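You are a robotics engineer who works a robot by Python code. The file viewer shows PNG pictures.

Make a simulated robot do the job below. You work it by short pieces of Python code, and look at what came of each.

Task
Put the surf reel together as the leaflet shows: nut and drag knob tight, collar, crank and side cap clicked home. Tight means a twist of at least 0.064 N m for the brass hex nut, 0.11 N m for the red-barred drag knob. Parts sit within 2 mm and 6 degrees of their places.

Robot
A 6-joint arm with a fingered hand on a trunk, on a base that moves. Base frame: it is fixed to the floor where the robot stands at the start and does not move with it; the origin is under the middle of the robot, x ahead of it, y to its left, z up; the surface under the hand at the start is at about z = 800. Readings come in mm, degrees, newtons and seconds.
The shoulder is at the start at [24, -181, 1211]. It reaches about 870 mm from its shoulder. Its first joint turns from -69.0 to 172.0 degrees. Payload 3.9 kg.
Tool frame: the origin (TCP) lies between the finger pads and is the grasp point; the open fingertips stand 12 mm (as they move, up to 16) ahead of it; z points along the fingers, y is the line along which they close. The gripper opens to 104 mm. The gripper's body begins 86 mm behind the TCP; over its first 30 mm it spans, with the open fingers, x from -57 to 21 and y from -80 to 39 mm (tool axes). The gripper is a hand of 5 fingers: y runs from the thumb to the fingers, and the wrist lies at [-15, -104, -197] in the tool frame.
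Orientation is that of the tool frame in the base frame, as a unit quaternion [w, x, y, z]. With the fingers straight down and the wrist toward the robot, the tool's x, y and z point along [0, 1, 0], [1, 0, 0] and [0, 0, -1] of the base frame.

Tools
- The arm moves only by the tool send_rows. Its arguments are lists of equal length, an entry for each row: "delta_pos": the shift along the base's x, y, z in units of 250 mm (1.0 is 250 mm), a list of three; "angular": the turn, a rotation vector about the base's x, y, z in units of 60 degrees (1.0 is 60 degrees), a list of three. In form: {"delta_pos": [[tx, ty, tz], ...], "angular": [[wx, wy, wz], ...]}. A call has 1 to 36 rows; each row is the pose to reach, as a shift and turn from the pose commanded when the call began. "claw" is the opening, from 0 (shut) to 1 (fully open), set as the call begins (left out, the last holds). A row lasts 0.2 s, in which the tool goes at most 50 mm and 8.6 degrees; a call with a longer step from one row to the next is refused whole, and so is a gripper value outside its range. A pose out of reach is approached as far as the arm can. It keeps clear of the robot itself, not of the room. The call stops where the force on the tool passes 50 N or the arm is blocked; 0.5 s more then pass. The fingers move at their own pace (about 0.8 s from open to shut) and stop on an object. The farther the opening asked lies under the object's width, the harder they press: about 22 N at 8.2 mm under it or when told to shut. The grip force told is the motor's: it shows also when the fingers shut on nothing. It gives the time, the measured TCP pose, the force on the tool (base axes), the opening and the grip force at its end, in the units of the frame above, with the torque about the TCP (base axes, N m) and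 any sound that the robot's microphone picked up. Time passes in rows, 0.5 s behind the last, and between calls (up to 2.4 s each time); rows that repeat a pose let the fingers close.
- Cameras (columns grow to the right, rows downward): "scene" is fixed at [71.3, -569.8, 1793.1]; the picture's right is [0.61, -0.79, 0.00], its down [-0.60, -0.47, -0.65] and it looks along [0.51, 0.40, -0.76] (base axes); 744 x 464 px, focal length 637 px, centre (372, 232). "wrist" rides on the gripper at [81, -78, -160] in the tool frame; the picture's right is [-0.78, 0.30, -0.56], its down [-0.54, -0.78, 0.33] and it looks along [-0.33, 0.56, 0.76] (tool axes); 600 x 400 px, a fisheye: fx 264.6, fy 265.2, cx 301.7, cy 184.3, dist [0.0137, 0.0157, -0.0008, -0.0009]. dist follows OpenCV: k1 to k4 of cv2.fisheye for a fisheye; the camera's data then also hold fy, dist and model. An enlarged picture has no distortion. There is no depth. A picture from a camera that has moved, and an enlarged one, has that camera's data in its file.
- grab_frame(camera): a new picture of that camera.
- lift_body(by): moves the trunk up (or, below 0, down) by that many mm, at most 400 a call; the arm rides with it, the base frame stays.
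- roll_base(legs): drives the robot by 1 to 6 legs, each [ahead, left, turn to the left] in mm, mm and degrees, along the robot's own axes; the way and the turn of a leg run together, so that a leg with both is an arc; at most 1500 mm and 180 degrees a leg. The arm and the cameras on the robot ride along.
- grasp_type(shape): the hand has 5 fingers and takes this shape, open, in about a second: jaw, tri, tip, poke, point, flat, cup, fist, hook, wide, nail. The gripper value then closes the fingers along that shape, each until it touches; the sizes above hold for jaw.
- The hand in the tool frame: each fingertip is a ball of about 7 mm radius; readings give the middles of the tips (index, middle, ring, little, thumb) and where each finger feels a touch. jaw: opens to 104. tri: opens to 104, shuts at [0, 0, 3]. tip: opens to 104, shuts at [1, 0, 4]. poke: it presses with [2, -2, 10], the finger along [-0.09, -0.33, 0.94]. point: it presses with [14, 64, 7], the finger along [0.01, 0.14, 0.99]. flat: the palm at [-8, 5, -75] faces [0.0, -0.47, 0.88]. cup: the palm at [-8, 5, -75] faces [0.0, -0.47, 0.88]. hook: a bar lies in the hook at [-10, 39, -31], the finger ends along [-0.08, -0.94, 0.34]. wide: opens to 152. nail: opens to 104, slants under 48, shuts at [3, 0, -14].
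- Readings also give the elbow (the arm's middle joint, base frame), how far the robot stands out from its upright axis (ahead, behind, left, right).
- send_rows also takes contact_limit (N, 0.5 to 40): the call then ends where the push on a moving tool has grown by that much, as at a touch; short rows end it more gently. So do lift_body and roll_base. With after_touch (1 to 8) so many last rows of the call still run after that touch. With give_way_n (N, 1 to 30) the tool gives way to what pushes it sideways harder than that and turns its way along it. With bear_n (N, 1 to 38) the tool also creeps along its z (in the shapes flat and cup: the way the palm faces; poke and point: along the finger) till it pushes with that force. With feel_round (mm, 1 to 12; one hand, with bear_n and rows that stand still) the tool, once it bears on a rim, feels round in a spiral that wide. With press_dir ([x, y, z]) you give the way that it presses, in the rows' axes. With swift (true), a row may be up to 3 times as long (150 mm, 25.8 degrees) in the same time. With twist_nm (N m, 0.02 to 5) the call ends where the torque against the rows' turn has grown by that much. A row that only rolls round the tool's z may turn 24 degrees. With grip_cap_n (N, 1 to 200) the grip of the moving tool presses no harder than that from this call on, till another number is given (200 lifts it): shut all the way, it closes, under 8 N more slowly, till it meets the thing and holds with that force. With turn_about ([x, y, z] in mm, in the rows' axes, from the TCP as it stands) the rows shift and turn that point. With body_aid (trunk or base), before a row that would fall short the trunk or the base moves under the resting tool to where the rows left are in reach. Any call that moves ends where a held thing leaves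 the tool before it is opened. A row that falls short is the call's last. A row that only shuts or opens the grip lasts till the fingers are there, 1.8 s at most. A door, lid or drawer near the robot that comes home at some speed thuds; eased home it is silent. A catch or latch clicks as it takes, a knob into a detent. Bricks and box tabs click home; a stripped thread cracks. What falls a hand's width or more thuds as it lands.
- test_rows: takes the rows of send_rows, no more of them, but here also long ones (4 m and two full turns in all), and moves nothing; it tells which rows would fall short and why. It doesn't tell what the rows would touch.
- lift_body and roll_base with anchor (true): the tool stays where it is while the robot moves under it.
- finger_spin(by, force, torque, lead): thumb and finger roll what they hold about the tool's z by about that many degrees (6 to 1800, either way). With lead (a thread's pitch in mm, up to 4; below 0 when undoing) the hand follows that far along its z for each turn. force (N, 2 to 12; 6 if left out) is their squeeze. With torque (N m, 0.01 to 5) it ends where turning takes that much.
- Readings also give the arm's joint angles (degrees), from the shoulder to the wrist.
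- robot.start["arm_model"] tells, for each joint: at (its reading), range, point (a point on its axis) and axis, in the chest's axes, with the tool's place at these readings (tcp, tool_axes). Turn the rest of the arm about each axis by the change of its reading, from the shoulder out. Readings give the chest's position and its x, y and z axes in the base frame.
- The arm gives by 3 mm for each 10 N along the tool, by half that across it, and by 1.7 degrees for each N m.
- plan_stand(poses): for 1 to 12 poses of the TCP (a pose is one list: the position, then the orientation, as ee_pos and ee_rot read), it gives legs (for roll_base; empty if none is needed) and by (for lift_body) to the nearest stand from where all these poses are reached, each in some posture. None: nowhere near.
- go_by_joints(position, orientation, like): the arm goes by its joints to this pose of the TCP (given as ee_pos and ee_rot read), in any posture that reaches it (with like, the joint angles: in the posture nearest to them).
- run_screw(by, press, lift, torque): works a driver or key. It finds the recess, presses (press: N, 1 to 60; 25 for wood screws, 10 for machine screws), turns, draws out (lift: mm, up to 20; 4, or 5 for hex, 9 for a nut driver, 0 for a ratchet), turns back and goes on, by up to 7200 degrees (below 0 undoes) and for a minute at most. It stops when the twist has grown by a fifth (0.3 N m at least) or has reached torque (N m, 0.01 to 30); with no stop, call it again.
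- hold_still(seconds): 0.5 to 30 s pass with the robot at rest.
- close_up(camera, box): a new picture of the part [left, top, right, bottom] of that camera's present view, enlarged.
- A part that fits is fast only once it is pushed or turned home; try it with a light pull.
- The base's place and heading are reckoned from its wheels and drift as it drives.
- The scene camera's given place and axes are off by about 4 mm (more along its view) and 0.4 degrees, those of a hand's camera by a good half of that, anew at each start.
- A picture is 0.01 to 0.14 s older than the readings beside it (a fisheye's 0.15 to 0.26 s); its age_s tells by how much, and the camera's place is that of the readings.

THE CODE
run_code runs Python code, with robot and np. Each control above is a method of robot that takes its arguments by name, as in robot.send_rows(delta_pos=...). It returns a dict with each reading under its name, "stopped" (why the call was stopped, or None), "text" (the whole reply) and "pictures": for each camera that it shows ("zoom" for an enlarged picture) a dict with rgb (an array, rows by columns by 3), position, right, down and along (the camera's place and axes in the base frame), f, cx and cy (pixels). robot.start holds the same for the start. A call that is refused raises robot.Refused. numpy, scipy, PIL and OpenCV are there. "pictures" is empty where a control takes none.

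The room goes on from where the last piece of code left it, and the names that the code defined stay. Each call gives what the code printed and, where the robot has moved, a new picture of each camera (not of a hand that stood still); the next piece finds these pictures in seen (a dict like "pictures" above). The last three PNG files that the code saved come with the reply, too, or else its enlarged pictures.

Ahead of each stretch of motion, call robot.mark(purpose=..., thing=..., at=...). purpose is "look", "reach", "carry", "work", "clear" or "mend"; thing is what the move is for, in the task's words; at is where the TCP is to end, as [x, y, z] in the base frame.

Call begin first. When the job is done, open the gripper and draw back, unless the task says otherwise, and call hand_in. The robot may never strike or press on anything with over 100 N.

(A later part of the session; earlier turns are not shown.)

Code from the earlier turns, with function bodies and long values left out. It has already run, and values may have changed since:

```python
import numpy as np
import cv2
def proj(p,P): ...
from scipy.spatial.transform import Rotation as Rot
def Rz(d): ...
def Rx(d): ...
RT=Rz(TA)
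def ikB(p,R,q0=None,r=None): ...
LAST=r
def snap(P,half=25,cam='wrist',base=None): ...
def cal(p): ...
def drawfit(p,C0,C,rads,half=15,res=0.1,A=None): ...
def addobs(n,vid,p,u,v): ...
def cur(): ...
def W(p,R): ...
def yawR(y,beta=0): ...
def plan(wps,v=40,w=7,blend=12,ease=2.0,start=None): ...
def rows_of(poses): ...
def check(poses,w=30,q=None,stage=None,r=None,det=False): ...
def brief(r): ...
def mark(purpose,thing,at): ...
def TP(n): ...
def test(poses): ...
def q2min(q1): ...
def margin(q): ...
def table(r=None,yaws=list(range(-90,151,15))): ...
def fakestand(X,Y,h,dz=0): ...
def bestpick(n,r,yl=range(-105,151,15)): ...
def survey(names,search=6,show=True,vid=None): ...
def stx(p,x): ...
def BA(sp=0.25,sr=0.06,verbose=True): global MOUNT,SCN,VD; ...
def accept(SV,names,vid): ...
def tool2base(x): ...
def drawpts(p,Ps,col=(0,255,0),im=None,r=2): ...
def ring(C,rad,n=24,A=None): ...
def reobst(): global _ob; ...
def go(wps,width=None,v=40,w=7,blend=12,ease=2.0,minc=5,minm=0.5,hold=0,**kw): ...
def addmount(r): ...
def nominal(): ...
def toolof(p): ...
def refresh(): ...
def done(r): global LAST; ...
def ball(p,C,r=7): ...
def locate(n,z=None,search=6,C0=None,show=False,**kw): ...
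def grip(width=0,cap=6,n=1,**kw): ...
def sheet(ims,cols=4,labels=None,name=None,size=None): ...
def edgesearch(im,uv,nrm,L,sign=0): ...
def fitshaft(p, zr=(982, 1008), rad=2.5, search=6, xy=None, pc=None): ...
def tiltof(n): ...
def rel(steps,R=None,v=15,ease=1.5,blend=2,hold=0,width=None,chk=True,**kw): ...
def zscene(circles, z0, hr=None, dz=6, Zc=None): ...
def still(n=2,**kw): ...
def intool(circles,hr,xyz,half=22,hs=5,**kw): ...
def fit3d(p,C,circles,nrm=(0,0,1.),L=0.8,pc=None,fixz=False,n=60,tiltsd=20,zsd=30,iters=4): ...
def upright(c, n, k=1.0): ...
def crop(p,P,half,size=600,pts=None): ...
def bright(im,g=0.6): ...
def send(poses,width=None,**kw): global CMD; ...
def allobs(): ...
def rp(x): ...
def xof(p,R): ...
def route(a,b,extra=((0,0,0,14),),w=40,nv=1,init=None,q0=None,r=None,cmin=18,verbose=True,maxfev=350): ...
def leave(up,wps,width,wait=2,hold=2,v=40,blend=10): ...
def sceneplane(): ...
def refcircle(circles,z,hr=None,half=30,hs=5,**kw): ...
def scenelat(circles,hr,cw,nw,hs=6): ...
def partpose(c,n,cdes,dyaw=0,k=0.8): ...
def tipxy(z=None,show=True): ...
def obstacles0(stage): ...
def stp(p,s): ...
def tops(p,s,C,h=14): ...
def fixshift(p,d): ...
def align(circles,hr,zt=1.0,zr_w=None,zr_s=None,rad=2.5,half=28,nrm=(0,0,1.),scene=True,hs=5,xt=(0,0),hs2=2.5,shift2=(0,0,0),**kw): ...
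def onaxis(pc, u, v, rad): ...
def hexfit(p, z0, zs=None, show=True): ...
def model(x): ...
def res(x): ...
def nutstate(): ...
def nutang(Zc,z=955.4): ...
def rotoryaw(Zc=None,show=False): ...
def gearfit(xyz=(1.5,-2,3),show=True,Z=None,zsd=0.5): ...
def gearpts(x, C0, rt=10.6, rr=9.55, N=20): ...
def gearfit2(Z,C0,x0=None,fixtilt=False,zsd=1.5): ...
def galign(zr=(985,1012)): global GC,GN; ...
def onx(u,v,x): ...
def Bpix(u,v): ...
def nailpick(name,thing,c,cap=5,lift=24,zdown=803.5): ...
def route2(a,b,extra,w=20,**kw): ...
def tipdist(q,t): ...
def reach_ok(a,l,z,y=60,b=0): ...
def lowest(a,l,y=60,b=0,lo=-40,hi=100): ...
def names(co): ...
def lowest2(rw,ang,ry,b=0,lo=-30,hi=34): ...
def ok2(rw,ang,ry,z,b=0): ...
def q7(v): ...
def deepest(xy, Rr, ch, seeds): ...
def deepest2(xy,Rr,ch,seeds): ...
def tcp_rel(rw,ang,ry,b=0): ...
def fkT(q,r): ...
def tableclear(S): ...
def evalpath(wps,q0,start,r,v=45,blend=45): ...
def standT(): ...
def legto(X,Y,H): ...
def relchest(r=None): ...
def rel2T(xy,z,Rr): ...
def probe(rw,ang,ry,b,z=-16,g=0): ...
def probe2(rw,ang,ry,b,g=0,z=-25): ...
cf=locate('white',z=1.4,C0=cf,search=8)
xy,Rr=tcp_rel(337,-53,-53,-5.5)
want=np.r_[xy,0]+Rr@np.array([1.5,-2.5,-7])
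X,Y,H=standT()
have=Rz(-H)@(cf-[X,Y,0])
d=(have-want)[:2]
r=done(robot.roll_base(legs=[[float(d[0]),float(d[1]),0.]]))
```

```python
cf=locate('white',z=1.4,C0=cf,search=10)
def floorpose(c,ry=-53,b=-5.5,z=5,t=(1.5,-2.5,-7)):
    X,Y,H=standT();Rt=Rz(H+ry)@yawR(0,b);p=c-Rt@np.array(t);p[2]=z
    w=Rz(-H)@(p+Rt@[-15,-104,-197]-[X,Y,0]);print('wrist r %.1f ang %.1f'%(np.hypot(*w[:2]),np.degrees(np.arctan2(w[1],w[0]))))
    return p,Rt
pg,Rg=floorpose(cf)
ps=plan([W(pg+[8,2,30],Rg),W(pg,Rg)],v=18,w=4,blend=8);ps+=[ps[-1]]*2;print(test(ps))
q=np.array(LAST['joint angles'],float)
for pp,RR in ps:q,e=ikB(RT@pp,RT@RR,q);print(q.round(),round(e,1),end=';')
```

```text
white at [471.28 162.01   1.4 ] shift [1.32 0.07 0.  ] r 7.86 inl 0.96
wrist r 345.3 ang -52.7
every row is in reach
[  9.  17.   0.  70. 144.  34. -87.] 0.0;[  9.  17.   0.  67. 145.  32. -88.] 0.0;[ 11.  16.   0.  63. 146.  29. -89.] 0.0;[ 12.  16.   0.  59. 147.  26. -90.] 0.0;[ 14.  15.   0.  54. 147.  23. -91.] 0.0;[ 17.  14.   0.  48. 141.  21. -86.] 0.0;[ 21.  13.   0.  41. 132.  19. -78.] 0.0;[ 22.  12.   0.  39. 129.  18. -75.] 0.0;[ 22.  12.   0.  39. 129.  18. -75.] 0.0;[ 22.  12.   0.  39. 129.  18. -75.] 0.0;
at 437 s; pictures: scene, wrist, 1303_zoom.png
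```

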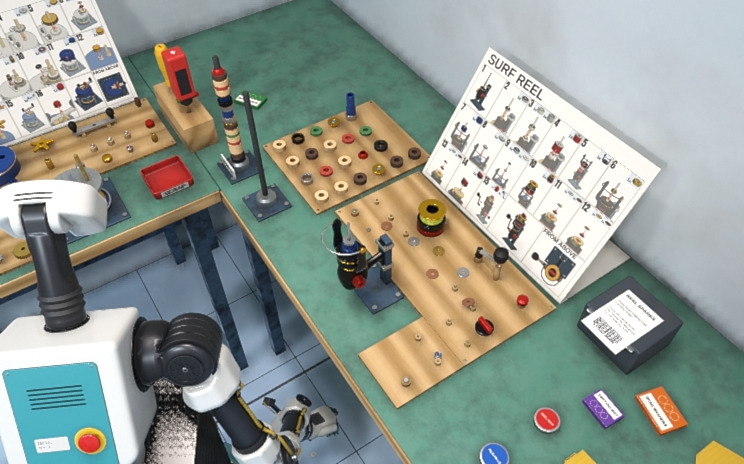

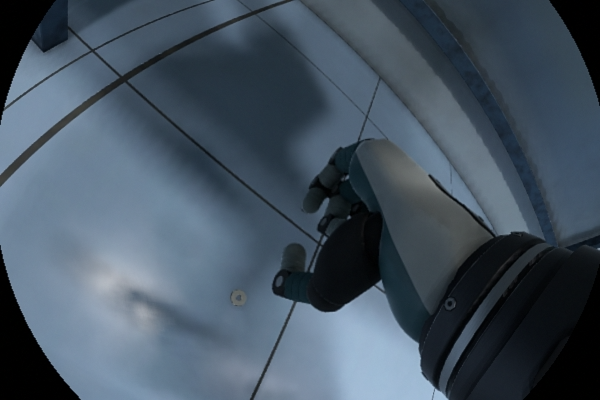

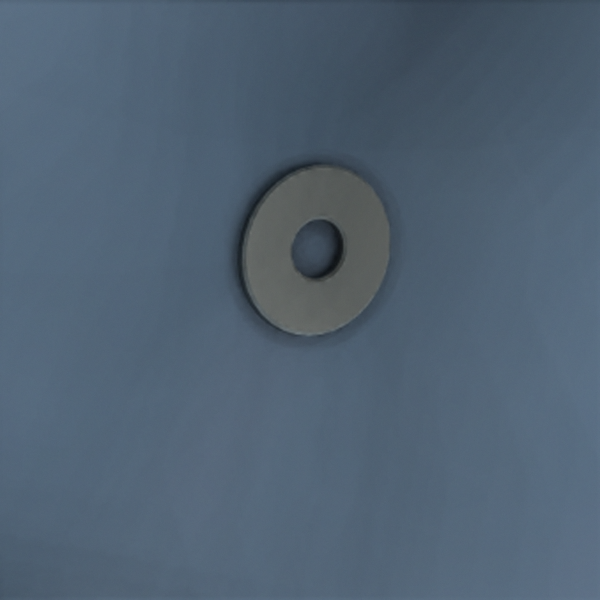

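```python
mark('mend','white washer',pg)
r=send(ps,width=22)
cf=locate('white',z=1.4,C0=cf,search=8);p,R=cur();print('tool',R.T@(cf-p),LAST['trunk travel left (down, up)'],LAST['joint angles']);floorpose(cf)
sheet([bright(locate.im,0.6),bright(locate.p['rgb'],0.6)],2)
```

```text
t 438.9 stop: None | T [473.  161.2   5.4] yaw 10.3 tilt [-5.2 -0.8] F [-0.2 -0.8 -0.2] M [-0.01, 0.0, -0.01] w 22.3 g 0.0 idx [  3.   17.9 -13.9] thb [  2.  -19.3 -15.3]
    mean force : [0.15, -0.04, 0.01]
    joints allow a turn about the tool's z of : [40.0, -20.0]
    meas-CMD [ -34.2  252.2 -556.1] meas-target [-0.4  0.4  0.4]
white at [470.87 161.08   1.4 ] shift [-0.4  -0.93  0.  ] r 7.92 inl 0.89
tool [ 0.16822539 -1.40990618  4.87356274] [0.0, 457.0] [21.3, 12.0, 0.0, 40.1, 128.9, 18.7, -75.9]
wrist r 344.6 ang -52.9
at 439 s; pictures: scene, wrist, i112.png
```

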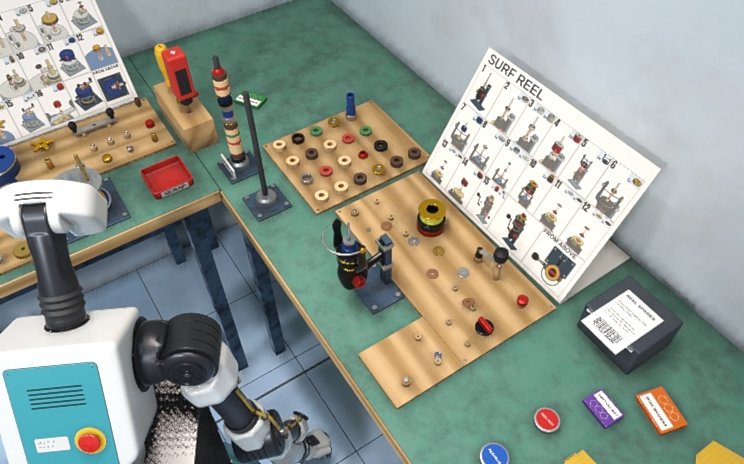

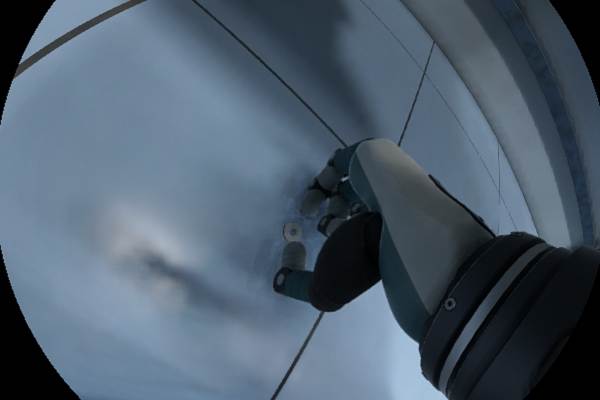

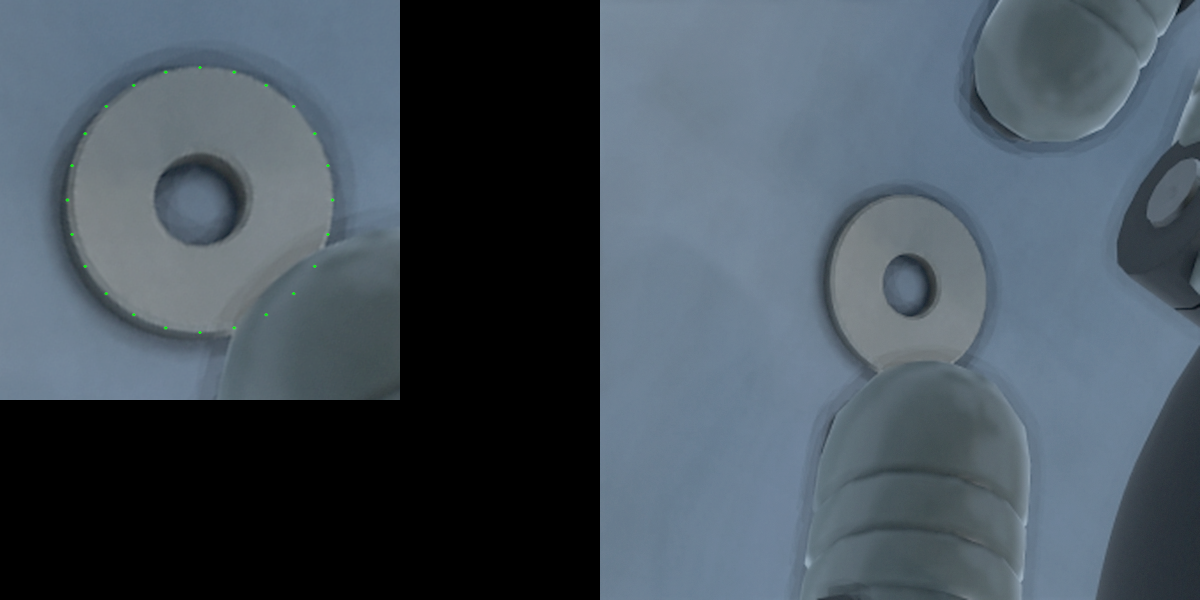

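```python
r=done(robot.roll_base(legs=[[4.2,-5.6,0.]],anchor=True));print(standT(),r['trunk travel left (down, up)'])
cf=locate('white',z=1.4,C0=cf,search=8);p,R=cur();print('tool',R.T@(cf-p),LAST['joint angles']);pg,Rg=floorpose(cf)
for z in (-7,-9,-10,-11,-12,-13):
    ps=plan([W(np.r_[pg[:2],z],Rg)],v=3,ease=1);print(z,test(ps)[:120])
```

```text
t 439.6 stop: None | T [473.3 161.7   5.3] yaw 10.3 tilt [-5.3 -0.9] F [-0.1 -0.1 -0.5] M [-0.01, 0.01, -0.01] w 22.3 g 0.0 idx [  3.   17.9 -13.9] thb [  2.  -19.3 -15.3]
    cut short : leg 1
(np.float64(66.43927765972016), np.float64(68.51176821579348), 63.300000000000004) [0.0, 457.0]
white at [471.48 161.37   1.4 ] shift [0.61 0.3  0.  ] r 7.94 inl 0.85
tool [-0.05683367 -1.15874817  4.71288091] [20.5, 11.6, 0.0, 41.4, 128.9, 19.3, -76.0]
wrist r 332.3 ang -52.6
-7 would fall short: row 4, 5, 6 (row 4: the arm would meet the robot's body; short by 4.0 mm and 0.0 degrees; no clear pos
-9 would fall short: row 4, 5, 6, 7 (row 4: the arm would meet the robot's body; short by 3.0 mm and 0.0 degrees; no clear 
-10 would fall short: row 4, 5, 6, 7 (row 4: the arm would meet the robot's body; short by 4.0 mm and 0.0 degrees; no clear 
-11 would fall short: row 4, 5, 6, 7 (row 4: the arm would meet the robot's body; short by 5.0 mm and 0.0 degrees; no clear 
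-12 would fall short: row 4, 5, 6, 7, 8 (row 4: the arm would meet the robot's body; short by 4.0 mm and 0.0 degrees; no cle
-13 would fall short: row 4, 5, 6, 7, 8 (row 4: the arm would meet the robot's body; short by 4.0 mm and 0.0 degrees; no cle
at 440 s; pictures: scene, wrist, 1312_zoom.png
```

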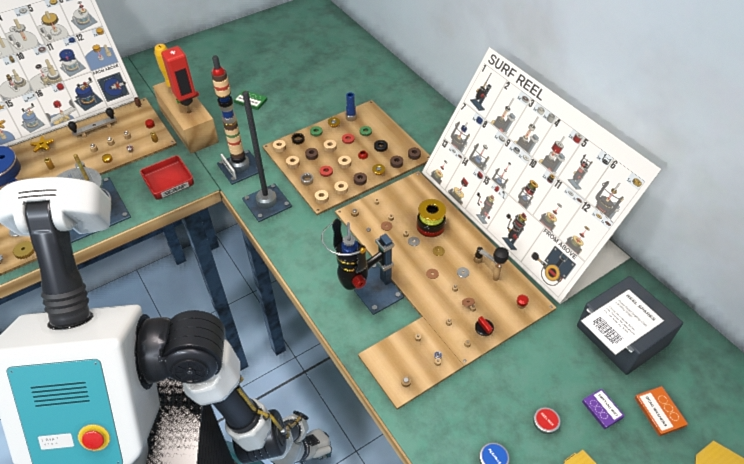

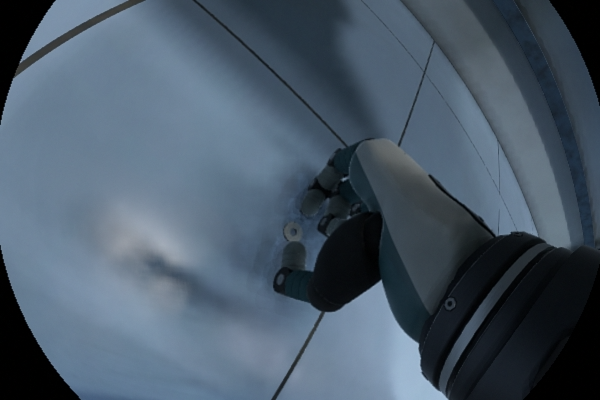

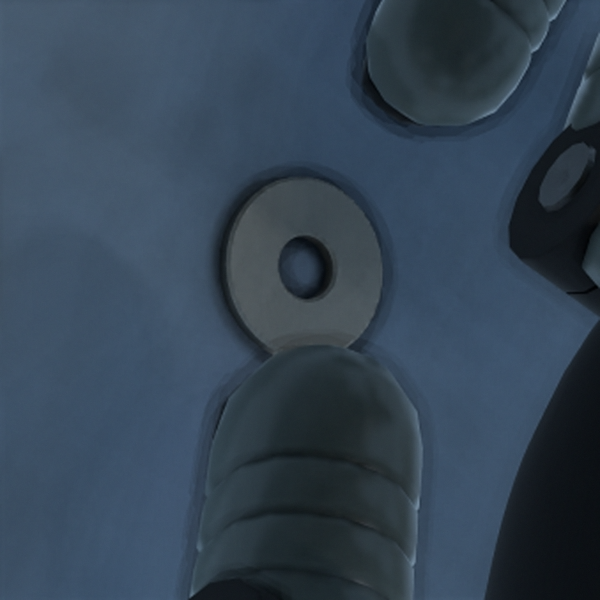

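```python
import re
def probe3(ry,b,g=0):
    X,Y,H=standT();Rt=Rz(H+ry)@Rx(g)@yawR(0,b);pT=cf-Rt@np.array([1.5,-2.5,-7]);pT[2]=0
    w=Rz(-H)@(pT+Rt@[-15,-104,-197]-[X,Y,0])
    ps=plan([W(pT+[0,0,4],Rt)],v=14,w=4,blend=2);ps+=[(pT+[0,0,-k],Rt) for k in range(0,18,1)]
    t=robot.test_rows(**rows_of(ps[:36]))['text'].split('\n')[0]
    m=re.search(r'\(row (\d+): ([^;]*); short by ([\d.]+)',t)
    return (round(np.hypot(*w[:2])),round(np.degrees(np.arctan2(w[1],w[0])))),((round(ps[int(m.group(1))-1][0][2]),'body' if 'body' in m.group(2) else 'str',m.group(3)) if m else 'ok')
for b in (-5,-6):
  for ry in (-75,-68,-60,-45,-38,-30):
    print(b,ry,probe3(ry,b),probe3(ry,b,-4))
```

```text
-5 -75 ((332, -47), (5, 'body', '1.0')) ((339, -45), (-6, 'str', '3.0'))
-5 -68 ((330, -49), (5, 'body', '1.0')) ((335, -46), (-9, 'str', '3.0'))
-5 -60 ((329, -51), (4, 'body', '2.0')) ((332, -48), (-11, 'str', '4.0'))
-5 -45 ((334, -55), (-10, 'str', '3.0')) ((332, -52), (4, 'body', '1.0'))
-5 -38 ((338, -56), (-8, 'str', '3.0')) ((334, -54), (-11, 'str', '4.0'))
-5 -30 ((345, -58), (-5, 'str', '4.0')) ((339, -56), (-9, 'str', '4.0'))
-6 -75 ((335, -47), (-10, 'str', '4.0')) ((342, -45), (-8, 'str', '3.0'))
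-6 -68 ((333, -49), (-10, 'str', '3.0')) ((338, -47), (-10, 'str', '4.0'))
-6 -60 ((333, -51), (-12, 'str', '4.0')) ((335, -49), (-11, 'str', '3.0'))
-6 -45 ((337, -54), (-11, 'str', '3.0')) ((335, -52), (-12, 'str', '3.0'))
-6 -38 ((342, -56), (-10, 'str', '3.0')) ((337, -54), (-11, 'str', '3.0'))
-6 -30 ((348, -58), (-7, 'str', '3.0')) ((342, -56), (-10, 'str', '3.0'))
at 440 s; pictures: scene, wrist
```

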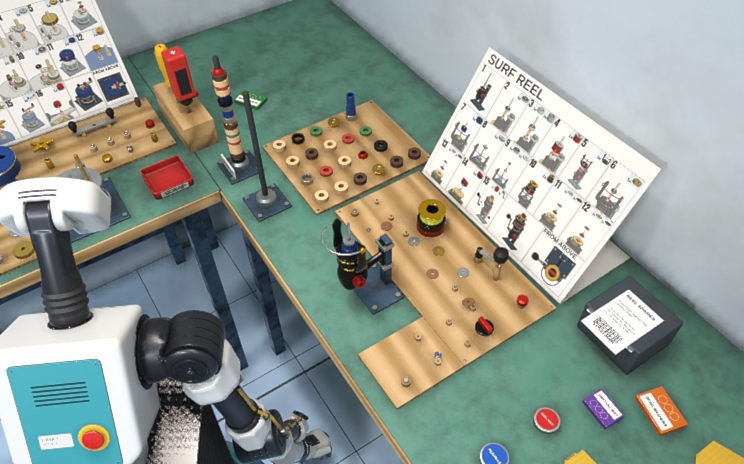

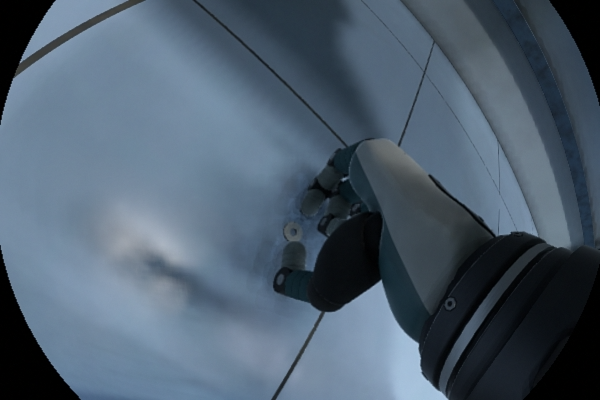

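```python
pg,Rg=floorpose(cf,ry=-52,b=-6,z=-3.0,t=(1.8,-2.0,-7))
ps=plan([W(pg+[0,0,5],Rg),W(pg,Rg)],v=3,ease=1,blend=1);print(test(ps))
r=send(ps)
r=still(5,bear_n=3);print(r['joint angles'],r['trunk travel left (down, up)'])
cf=locate('white',z=1.4,C0=cf,search=4);p,R=cur();print('tool',R.T@(cf-p),p)
sheet([bright(locate.im,0.6),bright(locate.p['rgb'],0.6)],2)
```

```text
wrist r 333.8 ang -52.9
every row is in reach
t 441.0 stop: None | T [473.5 159.3  -3.5] yaw 11.2 tilt [-5.5 -1.5] F [-0.4  0.4  0.4] M [0.01, 0.02, 0.01] w 22.3 g 0.0 idx [  3.   17.9 -13.9] thb [  2.  -19.3 -15.3]
    joints allow a turn about the tool's z of : [30.0, -10.0]
    meas-CMD [ -33.7  252.2 -556. ] meas-target [ 0.5 -0.5 -0.5]
t 442.1 stop: None | T [474.2 160.1  -4.7] yaw 11.0 tilt [-5.3 -1.3] F [ 1.5 -0.6  4.4] M [0.03, -0.1, 0.03] w 22.4 g 0.1 idx [  3.   17.9 -13.9] thb [  2.  -19.3 -15.3]
    mean force : [0.34, -0.5, 1.87]
    touch : [[5.1, 23.9, -7.5], None, None, None, None]
    joints allow a turn about the tool's z of : [20.0, -10.0]
[25.8, 10.2, 0.0, 31.3, 114.9, 17.0, -63.8] [0.0, 457.0]
white at [472.43 160.82   1.4 ] shift [ 0.95 -0.55  0.  ] r 8.01 inl 0.89
tool [ 1.46722543 -1.73880959 -4.53997428] [473.97989225 159.59557201  -3.27950871]
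at 442 s; pictures: scene, wrist, i113.png
```

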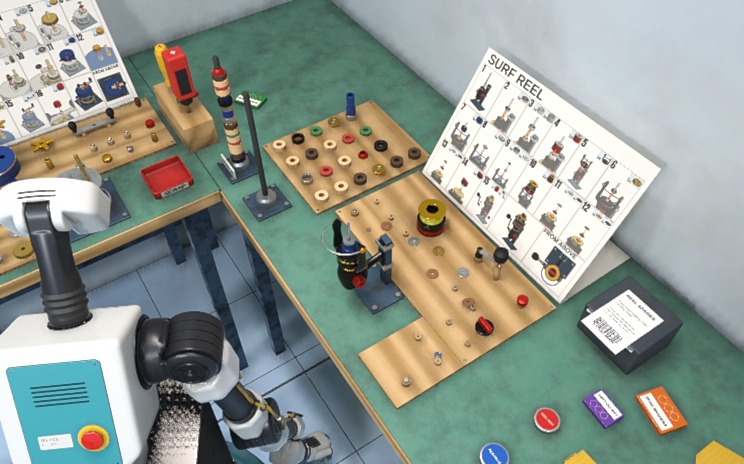

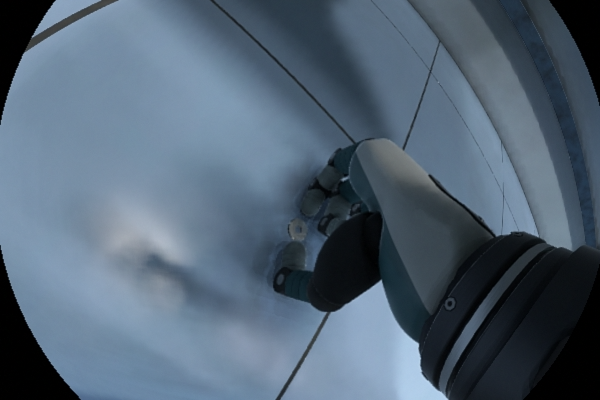

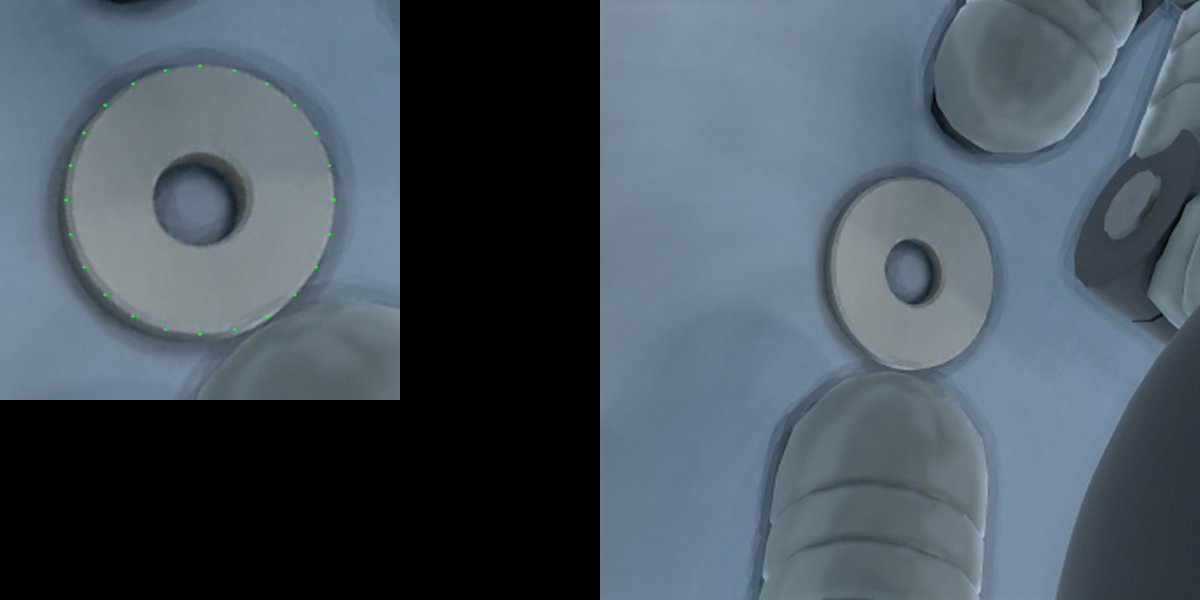

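```python
def floorlook():
    global cf
    cf=locate('white',z=1.4,C0=cf,search=4);p,R=cur();print('tool',(R.T@(cf-p)).round(2),p.round(1),LAST['joint angles'])
    Zs=snap(RT@cf,25,'scene')
    sheet([bright(locate.p['rgb'],0.55),bright(Zs['rgb'],0.6)],2)
r=still(4,claw=15/104,bear_n=2)
r=still(8,bear_n=11)
floorlook()
```

```text
t 444.2 stop: None | T [474.3 159.7  -5.1] yaw 11.0 tilt [-5.3 -1.3] F [ 0.5 -0.5  4. ] M [0.01, -0.08, -0.01] w 15.3 g 0.0 idx [  3.1  14.1 -13.9] thb [  3.1 -16.6 -15.6]
    mean force : [0.78, -0.3, 3.07]
    touch : [[5.6, 17.7, -6.6], None, None, None, None]
    joints allow a turn about the tool's z of : [20.0, -10.0]
t 445.1 stop: None | T [475.2 158.8  -5.7] yaw 11.2 tilt [-5.2 -0.8] F [-0.1 -1.  12. ] M [0.04, -0.16, -0.03] w 14.9 g 0.0 idx [  3.   12.9 -14.9] thb [  3.1 -16.6 -15.6]
    mean force : [0.66, -0.97, 9.34]
    touch : [[6.4, 16.5, -7.9], None, None, None, None]
    out of reach, approached as far as the arm can : row 2 (row 2: the arm would meet the robot's body; short by 0.0 mm and 0.0 degrees)
    joints allow a turn about the tool's z of : [10.0, 0.0]
white at [471.29 160.86   1.4 ] shift [-1.14  0.04  0.  ] r 7.99 inl 0.75
tool [ 1.99 -3.49 -5.97] [474.5 159.5  -4.9] [27.4, 9.7, 0.0, 28.4, 108.8, 16.4, -57.7]
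at 445 s; pictures: scene, wrist, i114.png
```

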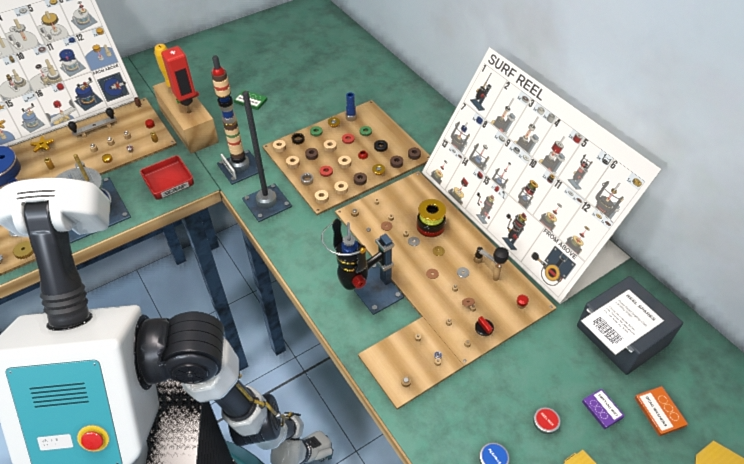

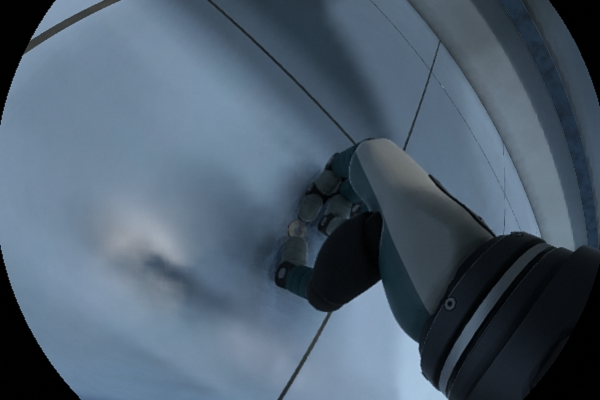

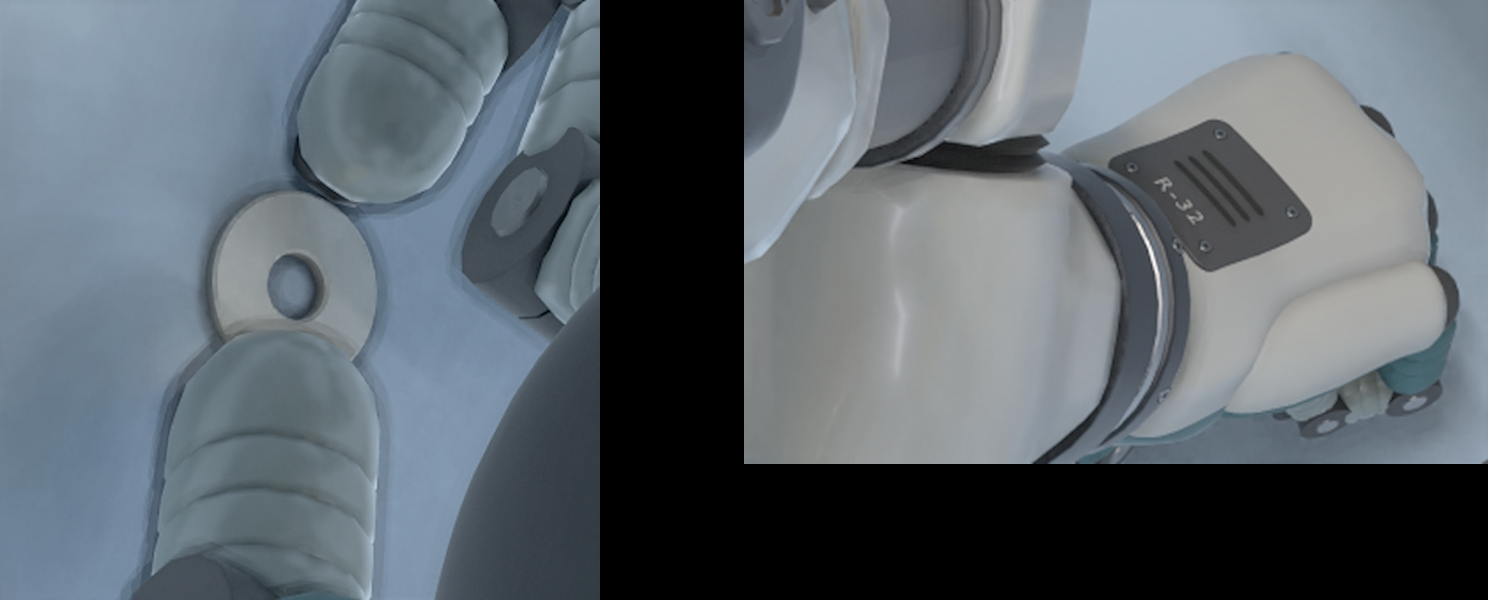

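```python
p,R=cur();ax=RT@R[:,0]
def tr(dz,db,dr=0,n=None):
    n=n or 4;k=np.arange(1,n+1)/n;out=RT@R[:,1]*[1,1,0]
    return dict(delta_pos=[((np.array([0,0,-dz])+out*dr)*x/250).tolist() for x in k],angular=[(ax*db*x/60).tolist() for x in k])
for db in (0,0.5,1.0,-0.5,-1):
    # sign check: which way does this turn move the wrist?
    print(db,(Rot.from_rotvec(np.radians(db)*R[:,0]).apply(R@[-15,-104,-197])-R@[-15,-104,-197]).round(1),[(dz,robot.test_rows(**tr(dz,db))['text'].split('\n')[0][:90].replace('would fall short: ','').replace('the arm ','')) for dz in (2,4,6)])
```

```text
0 [0. 0. 0.] [(2, 'every row is in reach'), (4, 'every row is in reach'), (6, 'row 3, 4 (row 3: is stretched; short by 3.0 mm and 0.0 degrees; ')]
0.5 [1.8 0.3 0.7] [(2, 'every row is in reach'), (4, 'row 4 (row 4: is stretched; short by 3.0 mm and 0.0 degrees; no '), (6, 'row 3, 4 (row 3: is stretched; short by 3.0 mm and 0.0 degrees; ')]
1.0 [3.5 0.7 1.4] [(2, 'every row is in reach'), (4, 'every row is in reach'), (6, 'row 3, 4 (row 3: is stretched; short by 3.0 mm and 0.0 degrees; ')]
-0.5 [-1.8 -0.3 -0.7] [(2, 'every row is in reach'), (4, 'row 3, 4 (row 3: is stretched; short by 3.0 mm and 0.0 degrees; '), (6, 'row 3, 4 (row 3: is stretched; short by 5.0 mm and 0.0 degrees; ')]
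-1 [-3.5 -0.7 -1.5] [(2, 'every row is in reach'), (4, 'row 3, 4 (row 3: is stretched; short by 3.0 mm and 1.0 degrees; '), (6, 'row 3, 4 (row 3: is stretched; short by 5.0 mm and 1.0 degrees; ')]
at 445 s; pictures: scene, wrist
```

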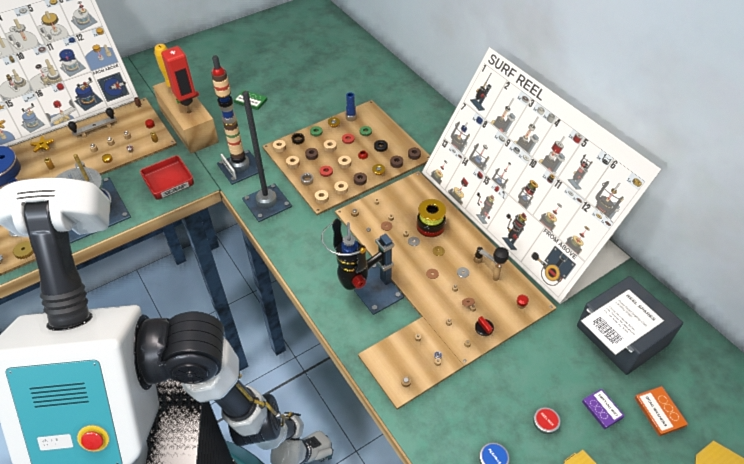

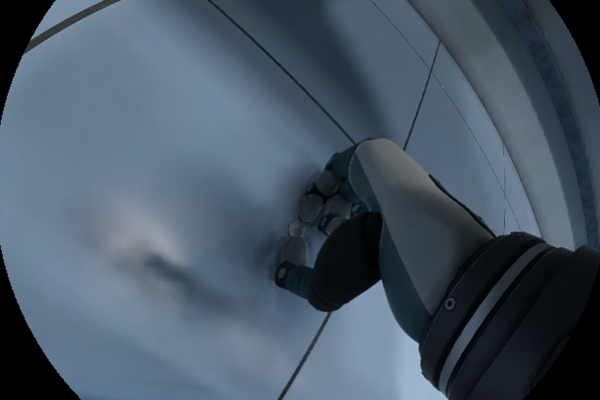

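```python
r=done(robot.send_rows(**tr(2.5,0.8,n=5),contact_limit=15));print(r['fingertips'])
floorlook()
```

```text
t 446.6 stop: None | T [477.1 158.2  -9.7] yaw 11.1 tilt [-5.5 -1.1] F [-1.5 -2.2 23.2] M [0.09, -0.41, -0.01] w 15.2 g 0.1 idx [  4.   12.8 -16.1] thb [  3.1 -16.6 -15.6]
    touch : [[6.1, 15.5, -8.9], None, None, None, None]
    joints allow a turn about the tool's z of : [0.0, 0.0]
[[4.0, 12.8, -16.1], [-8.3, -3.2, -47.0], [-25.2, -7.0, -55.7], [-35.9, -7.9, -62.1], [3.1, -16.6, -15.6]]
white at [470.64 162.32   1.4 ] shift [-0.65  1.46  0.  ] r 7.97 inl 0.83
tool [ 2.52 -5.39 -7.55] [475.7 160.8  -6.6] [30.4, 9.0, 0.0, 23.0, 100.3, 16.2, -49.7]
at 447 s; pictures: scene, wrist, i115.png
```

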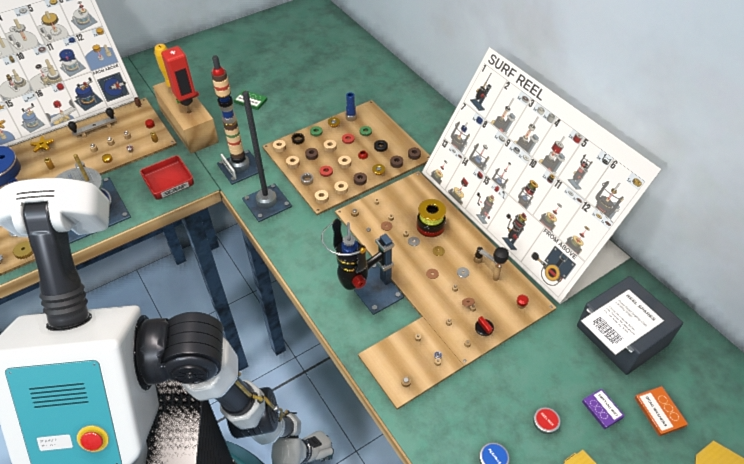

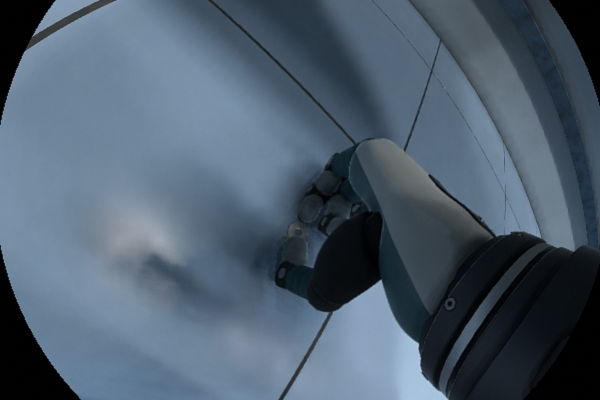

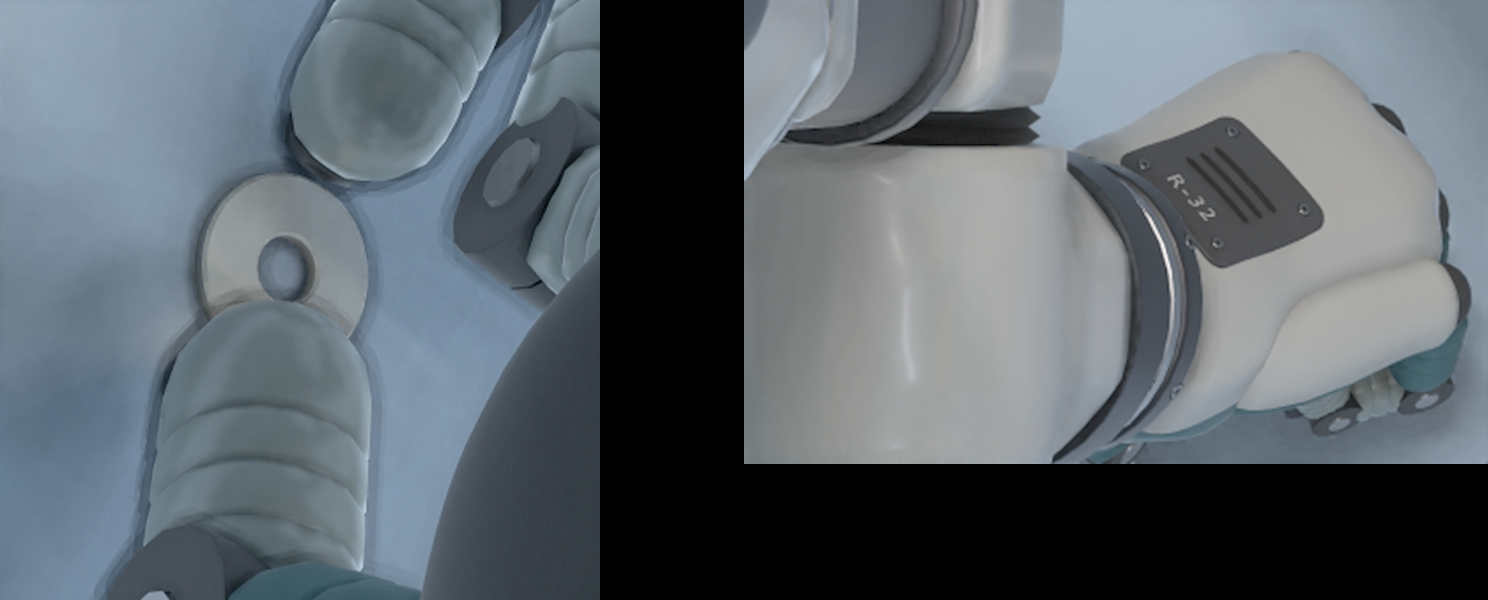

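```python
r=done(robot.send_rows(**tr(1.0,0.7,n=2),contact_limit=8));print(r['fingertips'])
r=still(4,claw=0,grip_cap_n=4);print(r['fingertips'])
floorlook()
```

```text
t 447.5 stop: None | T [477.1 158.2  -9.6] yaw 11.6 tilt [-6.  -0.8] F [-3.5 -2.6 30.3] M [0.09, -0.57, -0.02] w 15.3 g 0.0 idx [  4.   12.8 -16.1] thb [  3.1 -16.6 -15.6]
    touch : [[6.3, 14.8, -8.4], None, None, None, None]
    joints allow a turn about the tool's z of : [0.0, 0.0]
[[4.0, 12.8, -16.1], [-8.3, -3.2, -47.0], [-25.2, -7.0, -55.7], [-35.9, -7.9, -62.1], [3.1, -16.6, -15.6]]
t 449.1 stop: None | T [477.9 159.3  -8.6] yaw 11.4 tilt [-6.2 -0.9] F [ 2.8 -2.7 16.5] M [0.01, -0.39, -0.11] w 12.9 g 3.8 idx [  3.9  10.3 -17.4] thb [  3.3 -13.5 -16.6]
    mean force : [0.08, -2.51, 20.98]
    touch : [[1.8, 28.1, -11.8], None, None, None, [2.6, -6.5, -8.8]]
    joints allow a turn about the tool's z of : [0.0, 0.0]
[[3.9, 10.3, -17.4], [-7.5, -3.4, -55.6], [-24.4, -6.0, -62.5], [-35.7, -5.9, -68.4], [3.3, -13.5, -16.6]]
white at [472.32 165.81   1.4 ] shift [1.68 3.49 0.  ] r 7.99 inl 0.53
tool [ 6.63 -5.61 -7.41] [478.3 160.3  -6.6] [30.7, 9.4, 0.0, 22.5, 100.9, 15.2, -50.3]
at 449 s; pictures: scene, wrist, i116.png
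```

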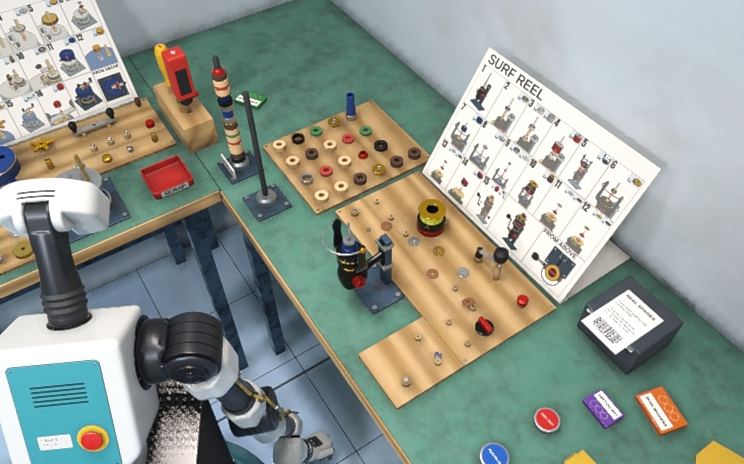

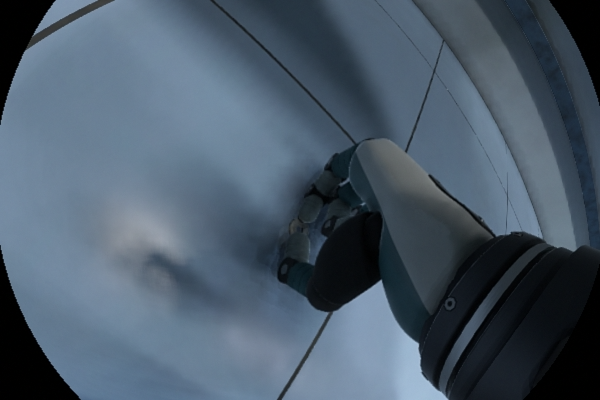

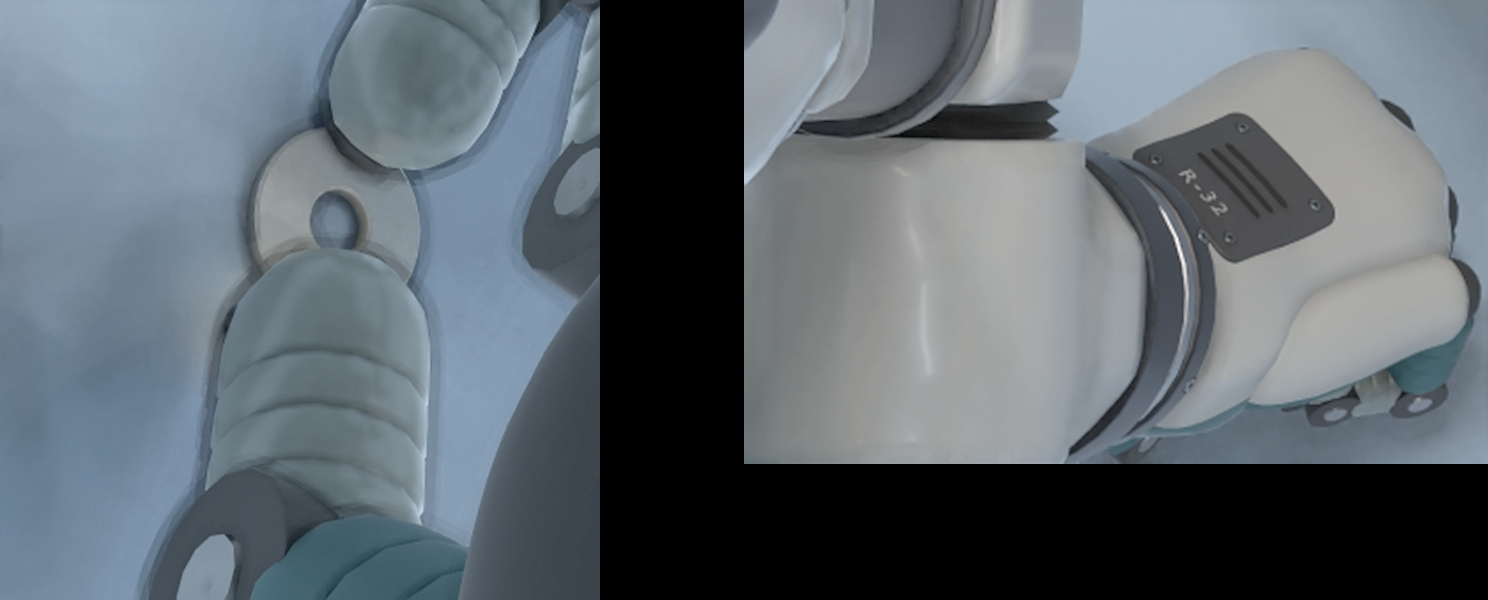

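```python
def toolview(Z,zt=-8.5,half=20,res=0.05,p=None,R=None,g=0.55,c=(3,-5)):
    if p is None:p,R=cur()
    pc=cal(Z);n=int(2*half/res);ys,xs=np.mgrid[:n,:n];X=c[0]+half-(xs+.5)*res;Y=c[1]+half-(ys+.5)*res
    P=(np.c_[X.ravel(),Y.ravel(),np.full(n*n,zt)]@R.T+p)@RT.T;uv=(proj(pc,P)-.5).astype(np.float32)
    im=bright(cv2.remap(Z['rgb'],uv[:,0].reshape(n,n),uv[:,1].reshape(n,n),cv2.INTER_CUBIC),g).copy()
    for x in range(-15,25,5):
        for y in range(-25,20,5):
            u=int((c[0]+half-x)/res);v=int((c[1]+half-y)/res);cv2.circle(im,(u,v),4 if (x,y)==(0,0) else 2,(255,0,0) if (x,y)==(0,0) else (0,255,0),-1)
    return im
base=refresh();Z=snap(tool2base([3,-5,-8]),22,base=base)
sheet([toolview(Z,-9.3)])
```

```text
at 449 s; pictures: i117.png
```

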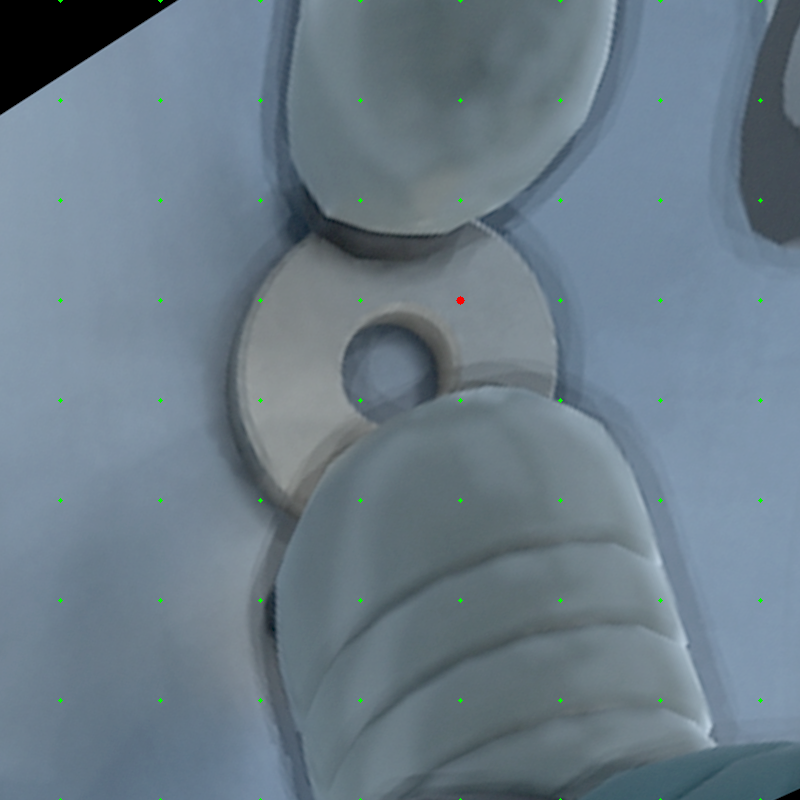

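```python
def tv():
    base=refresh();Z=snap(tool2base([3,-5,-8]),22,base=base);tv.Z=Z;return toolview(Z,-9.0,half=18,res=0.06)
kw=tr(-5.0,-1.5,n=3);kw['delta_pos']+=[kw['delta_pos'][-1]]*2;kw['angular']+=[kw['angular'][-1]]*2
r=done(robot.send_rows(**kw,claw=17.5/104));print(r['fingertips'])
i1=tv();sheet([i1])
```

```text
t 450.6 stop: None | T [473.  159.8  -4.9] yaw 11.4 tilt [-5.6 -1. ] F [-0.4  0.4 10.3] M [0.02, -0.15, 0.0] w 17.2 g 0.2 idx [  2.6  15.3 -15.3] thb [  3.  -15.8 -14.1]
    mean force : [-0.4, -0.35, 8.27]
    touch : [[4.8, 10.6, -7.8], None, None, None, None]
    joints allow a turn about the tool's z of : [20.0, -10.0]
[[2.6, 15.3, -15.3], [-8.9, -3.6, -46.7], [-25.2, -6.7, -55.3], [-36.8, -8.3, -62.7], [3.0, -15.8, -14.1]]
at 451 s; pictures: scene, wrist, i118.png
```

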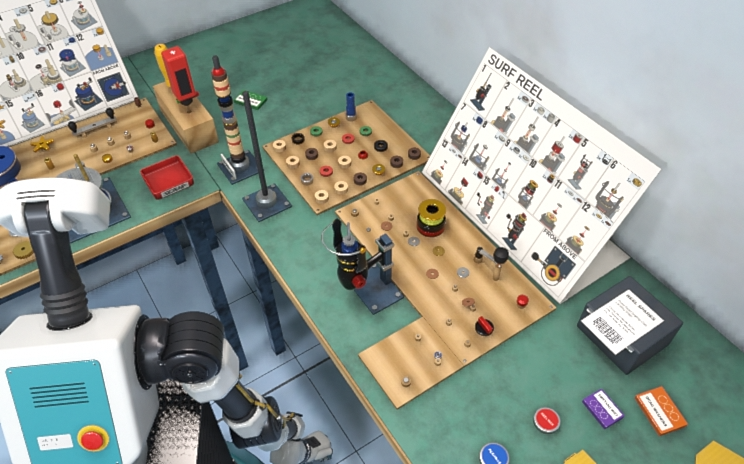

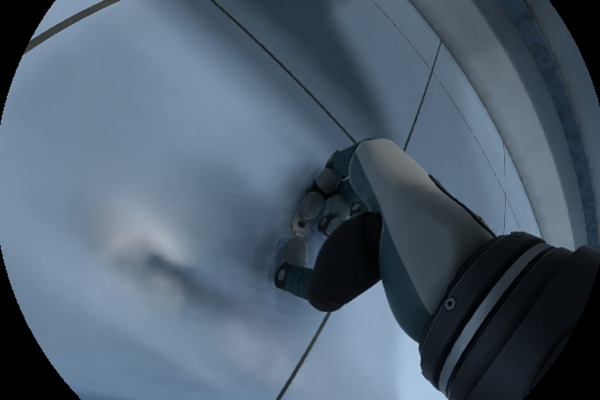

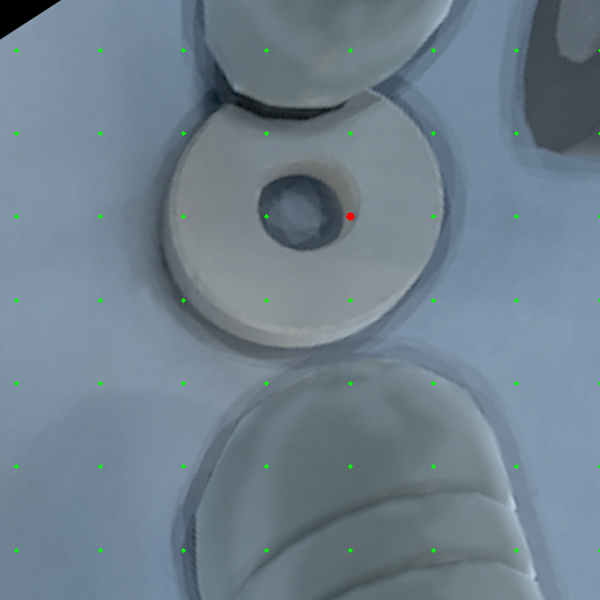

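```python
p,R=cur();C0=tool2base([2.6,0.6,-9]);n0=Rot.from_rotvec(np.radians(10)*RT@R[:,0]).apply([0,0,1.])
for n_ in (np.array([0,0,1.]),n0,Rot.from_rotvec(np.radians(-10)*RT@R[:,0]).apply([0,0,1.])):
    c,n,inl,o_=fit3d(tv.Z,C0,[(7.95,0),(2.85,0)],n_,zsd=0.3,L=1.0);print((R.T@(RT.T@c-p)).round(2),tiltof(n),inl,fit3d.scale,(R.T@RT.T@n).round(3))
sheet([cv2.resize(bright(o_,0.55),(1100,1100),interpolation=cv2.INTER_CUBIC)])
```

```text
[ 2.63  0.68 -9.01] [6.8 6.3] 0.65 0.9917290611171958 [ 0.087  0.036 -0.996]
[ 2.64  0.67 -9.01] [6.9 6.5] 0.675 0.9908387048089684 [ 0.09   0.04  -0.995]
[ 2.5   0.58 -9.  ] [-6.1  4.3] 0.3416666666666667 0.9867859570390153 [ 0.096 -0.19  -0.977]
at 451 s; pictures: i119.png
```

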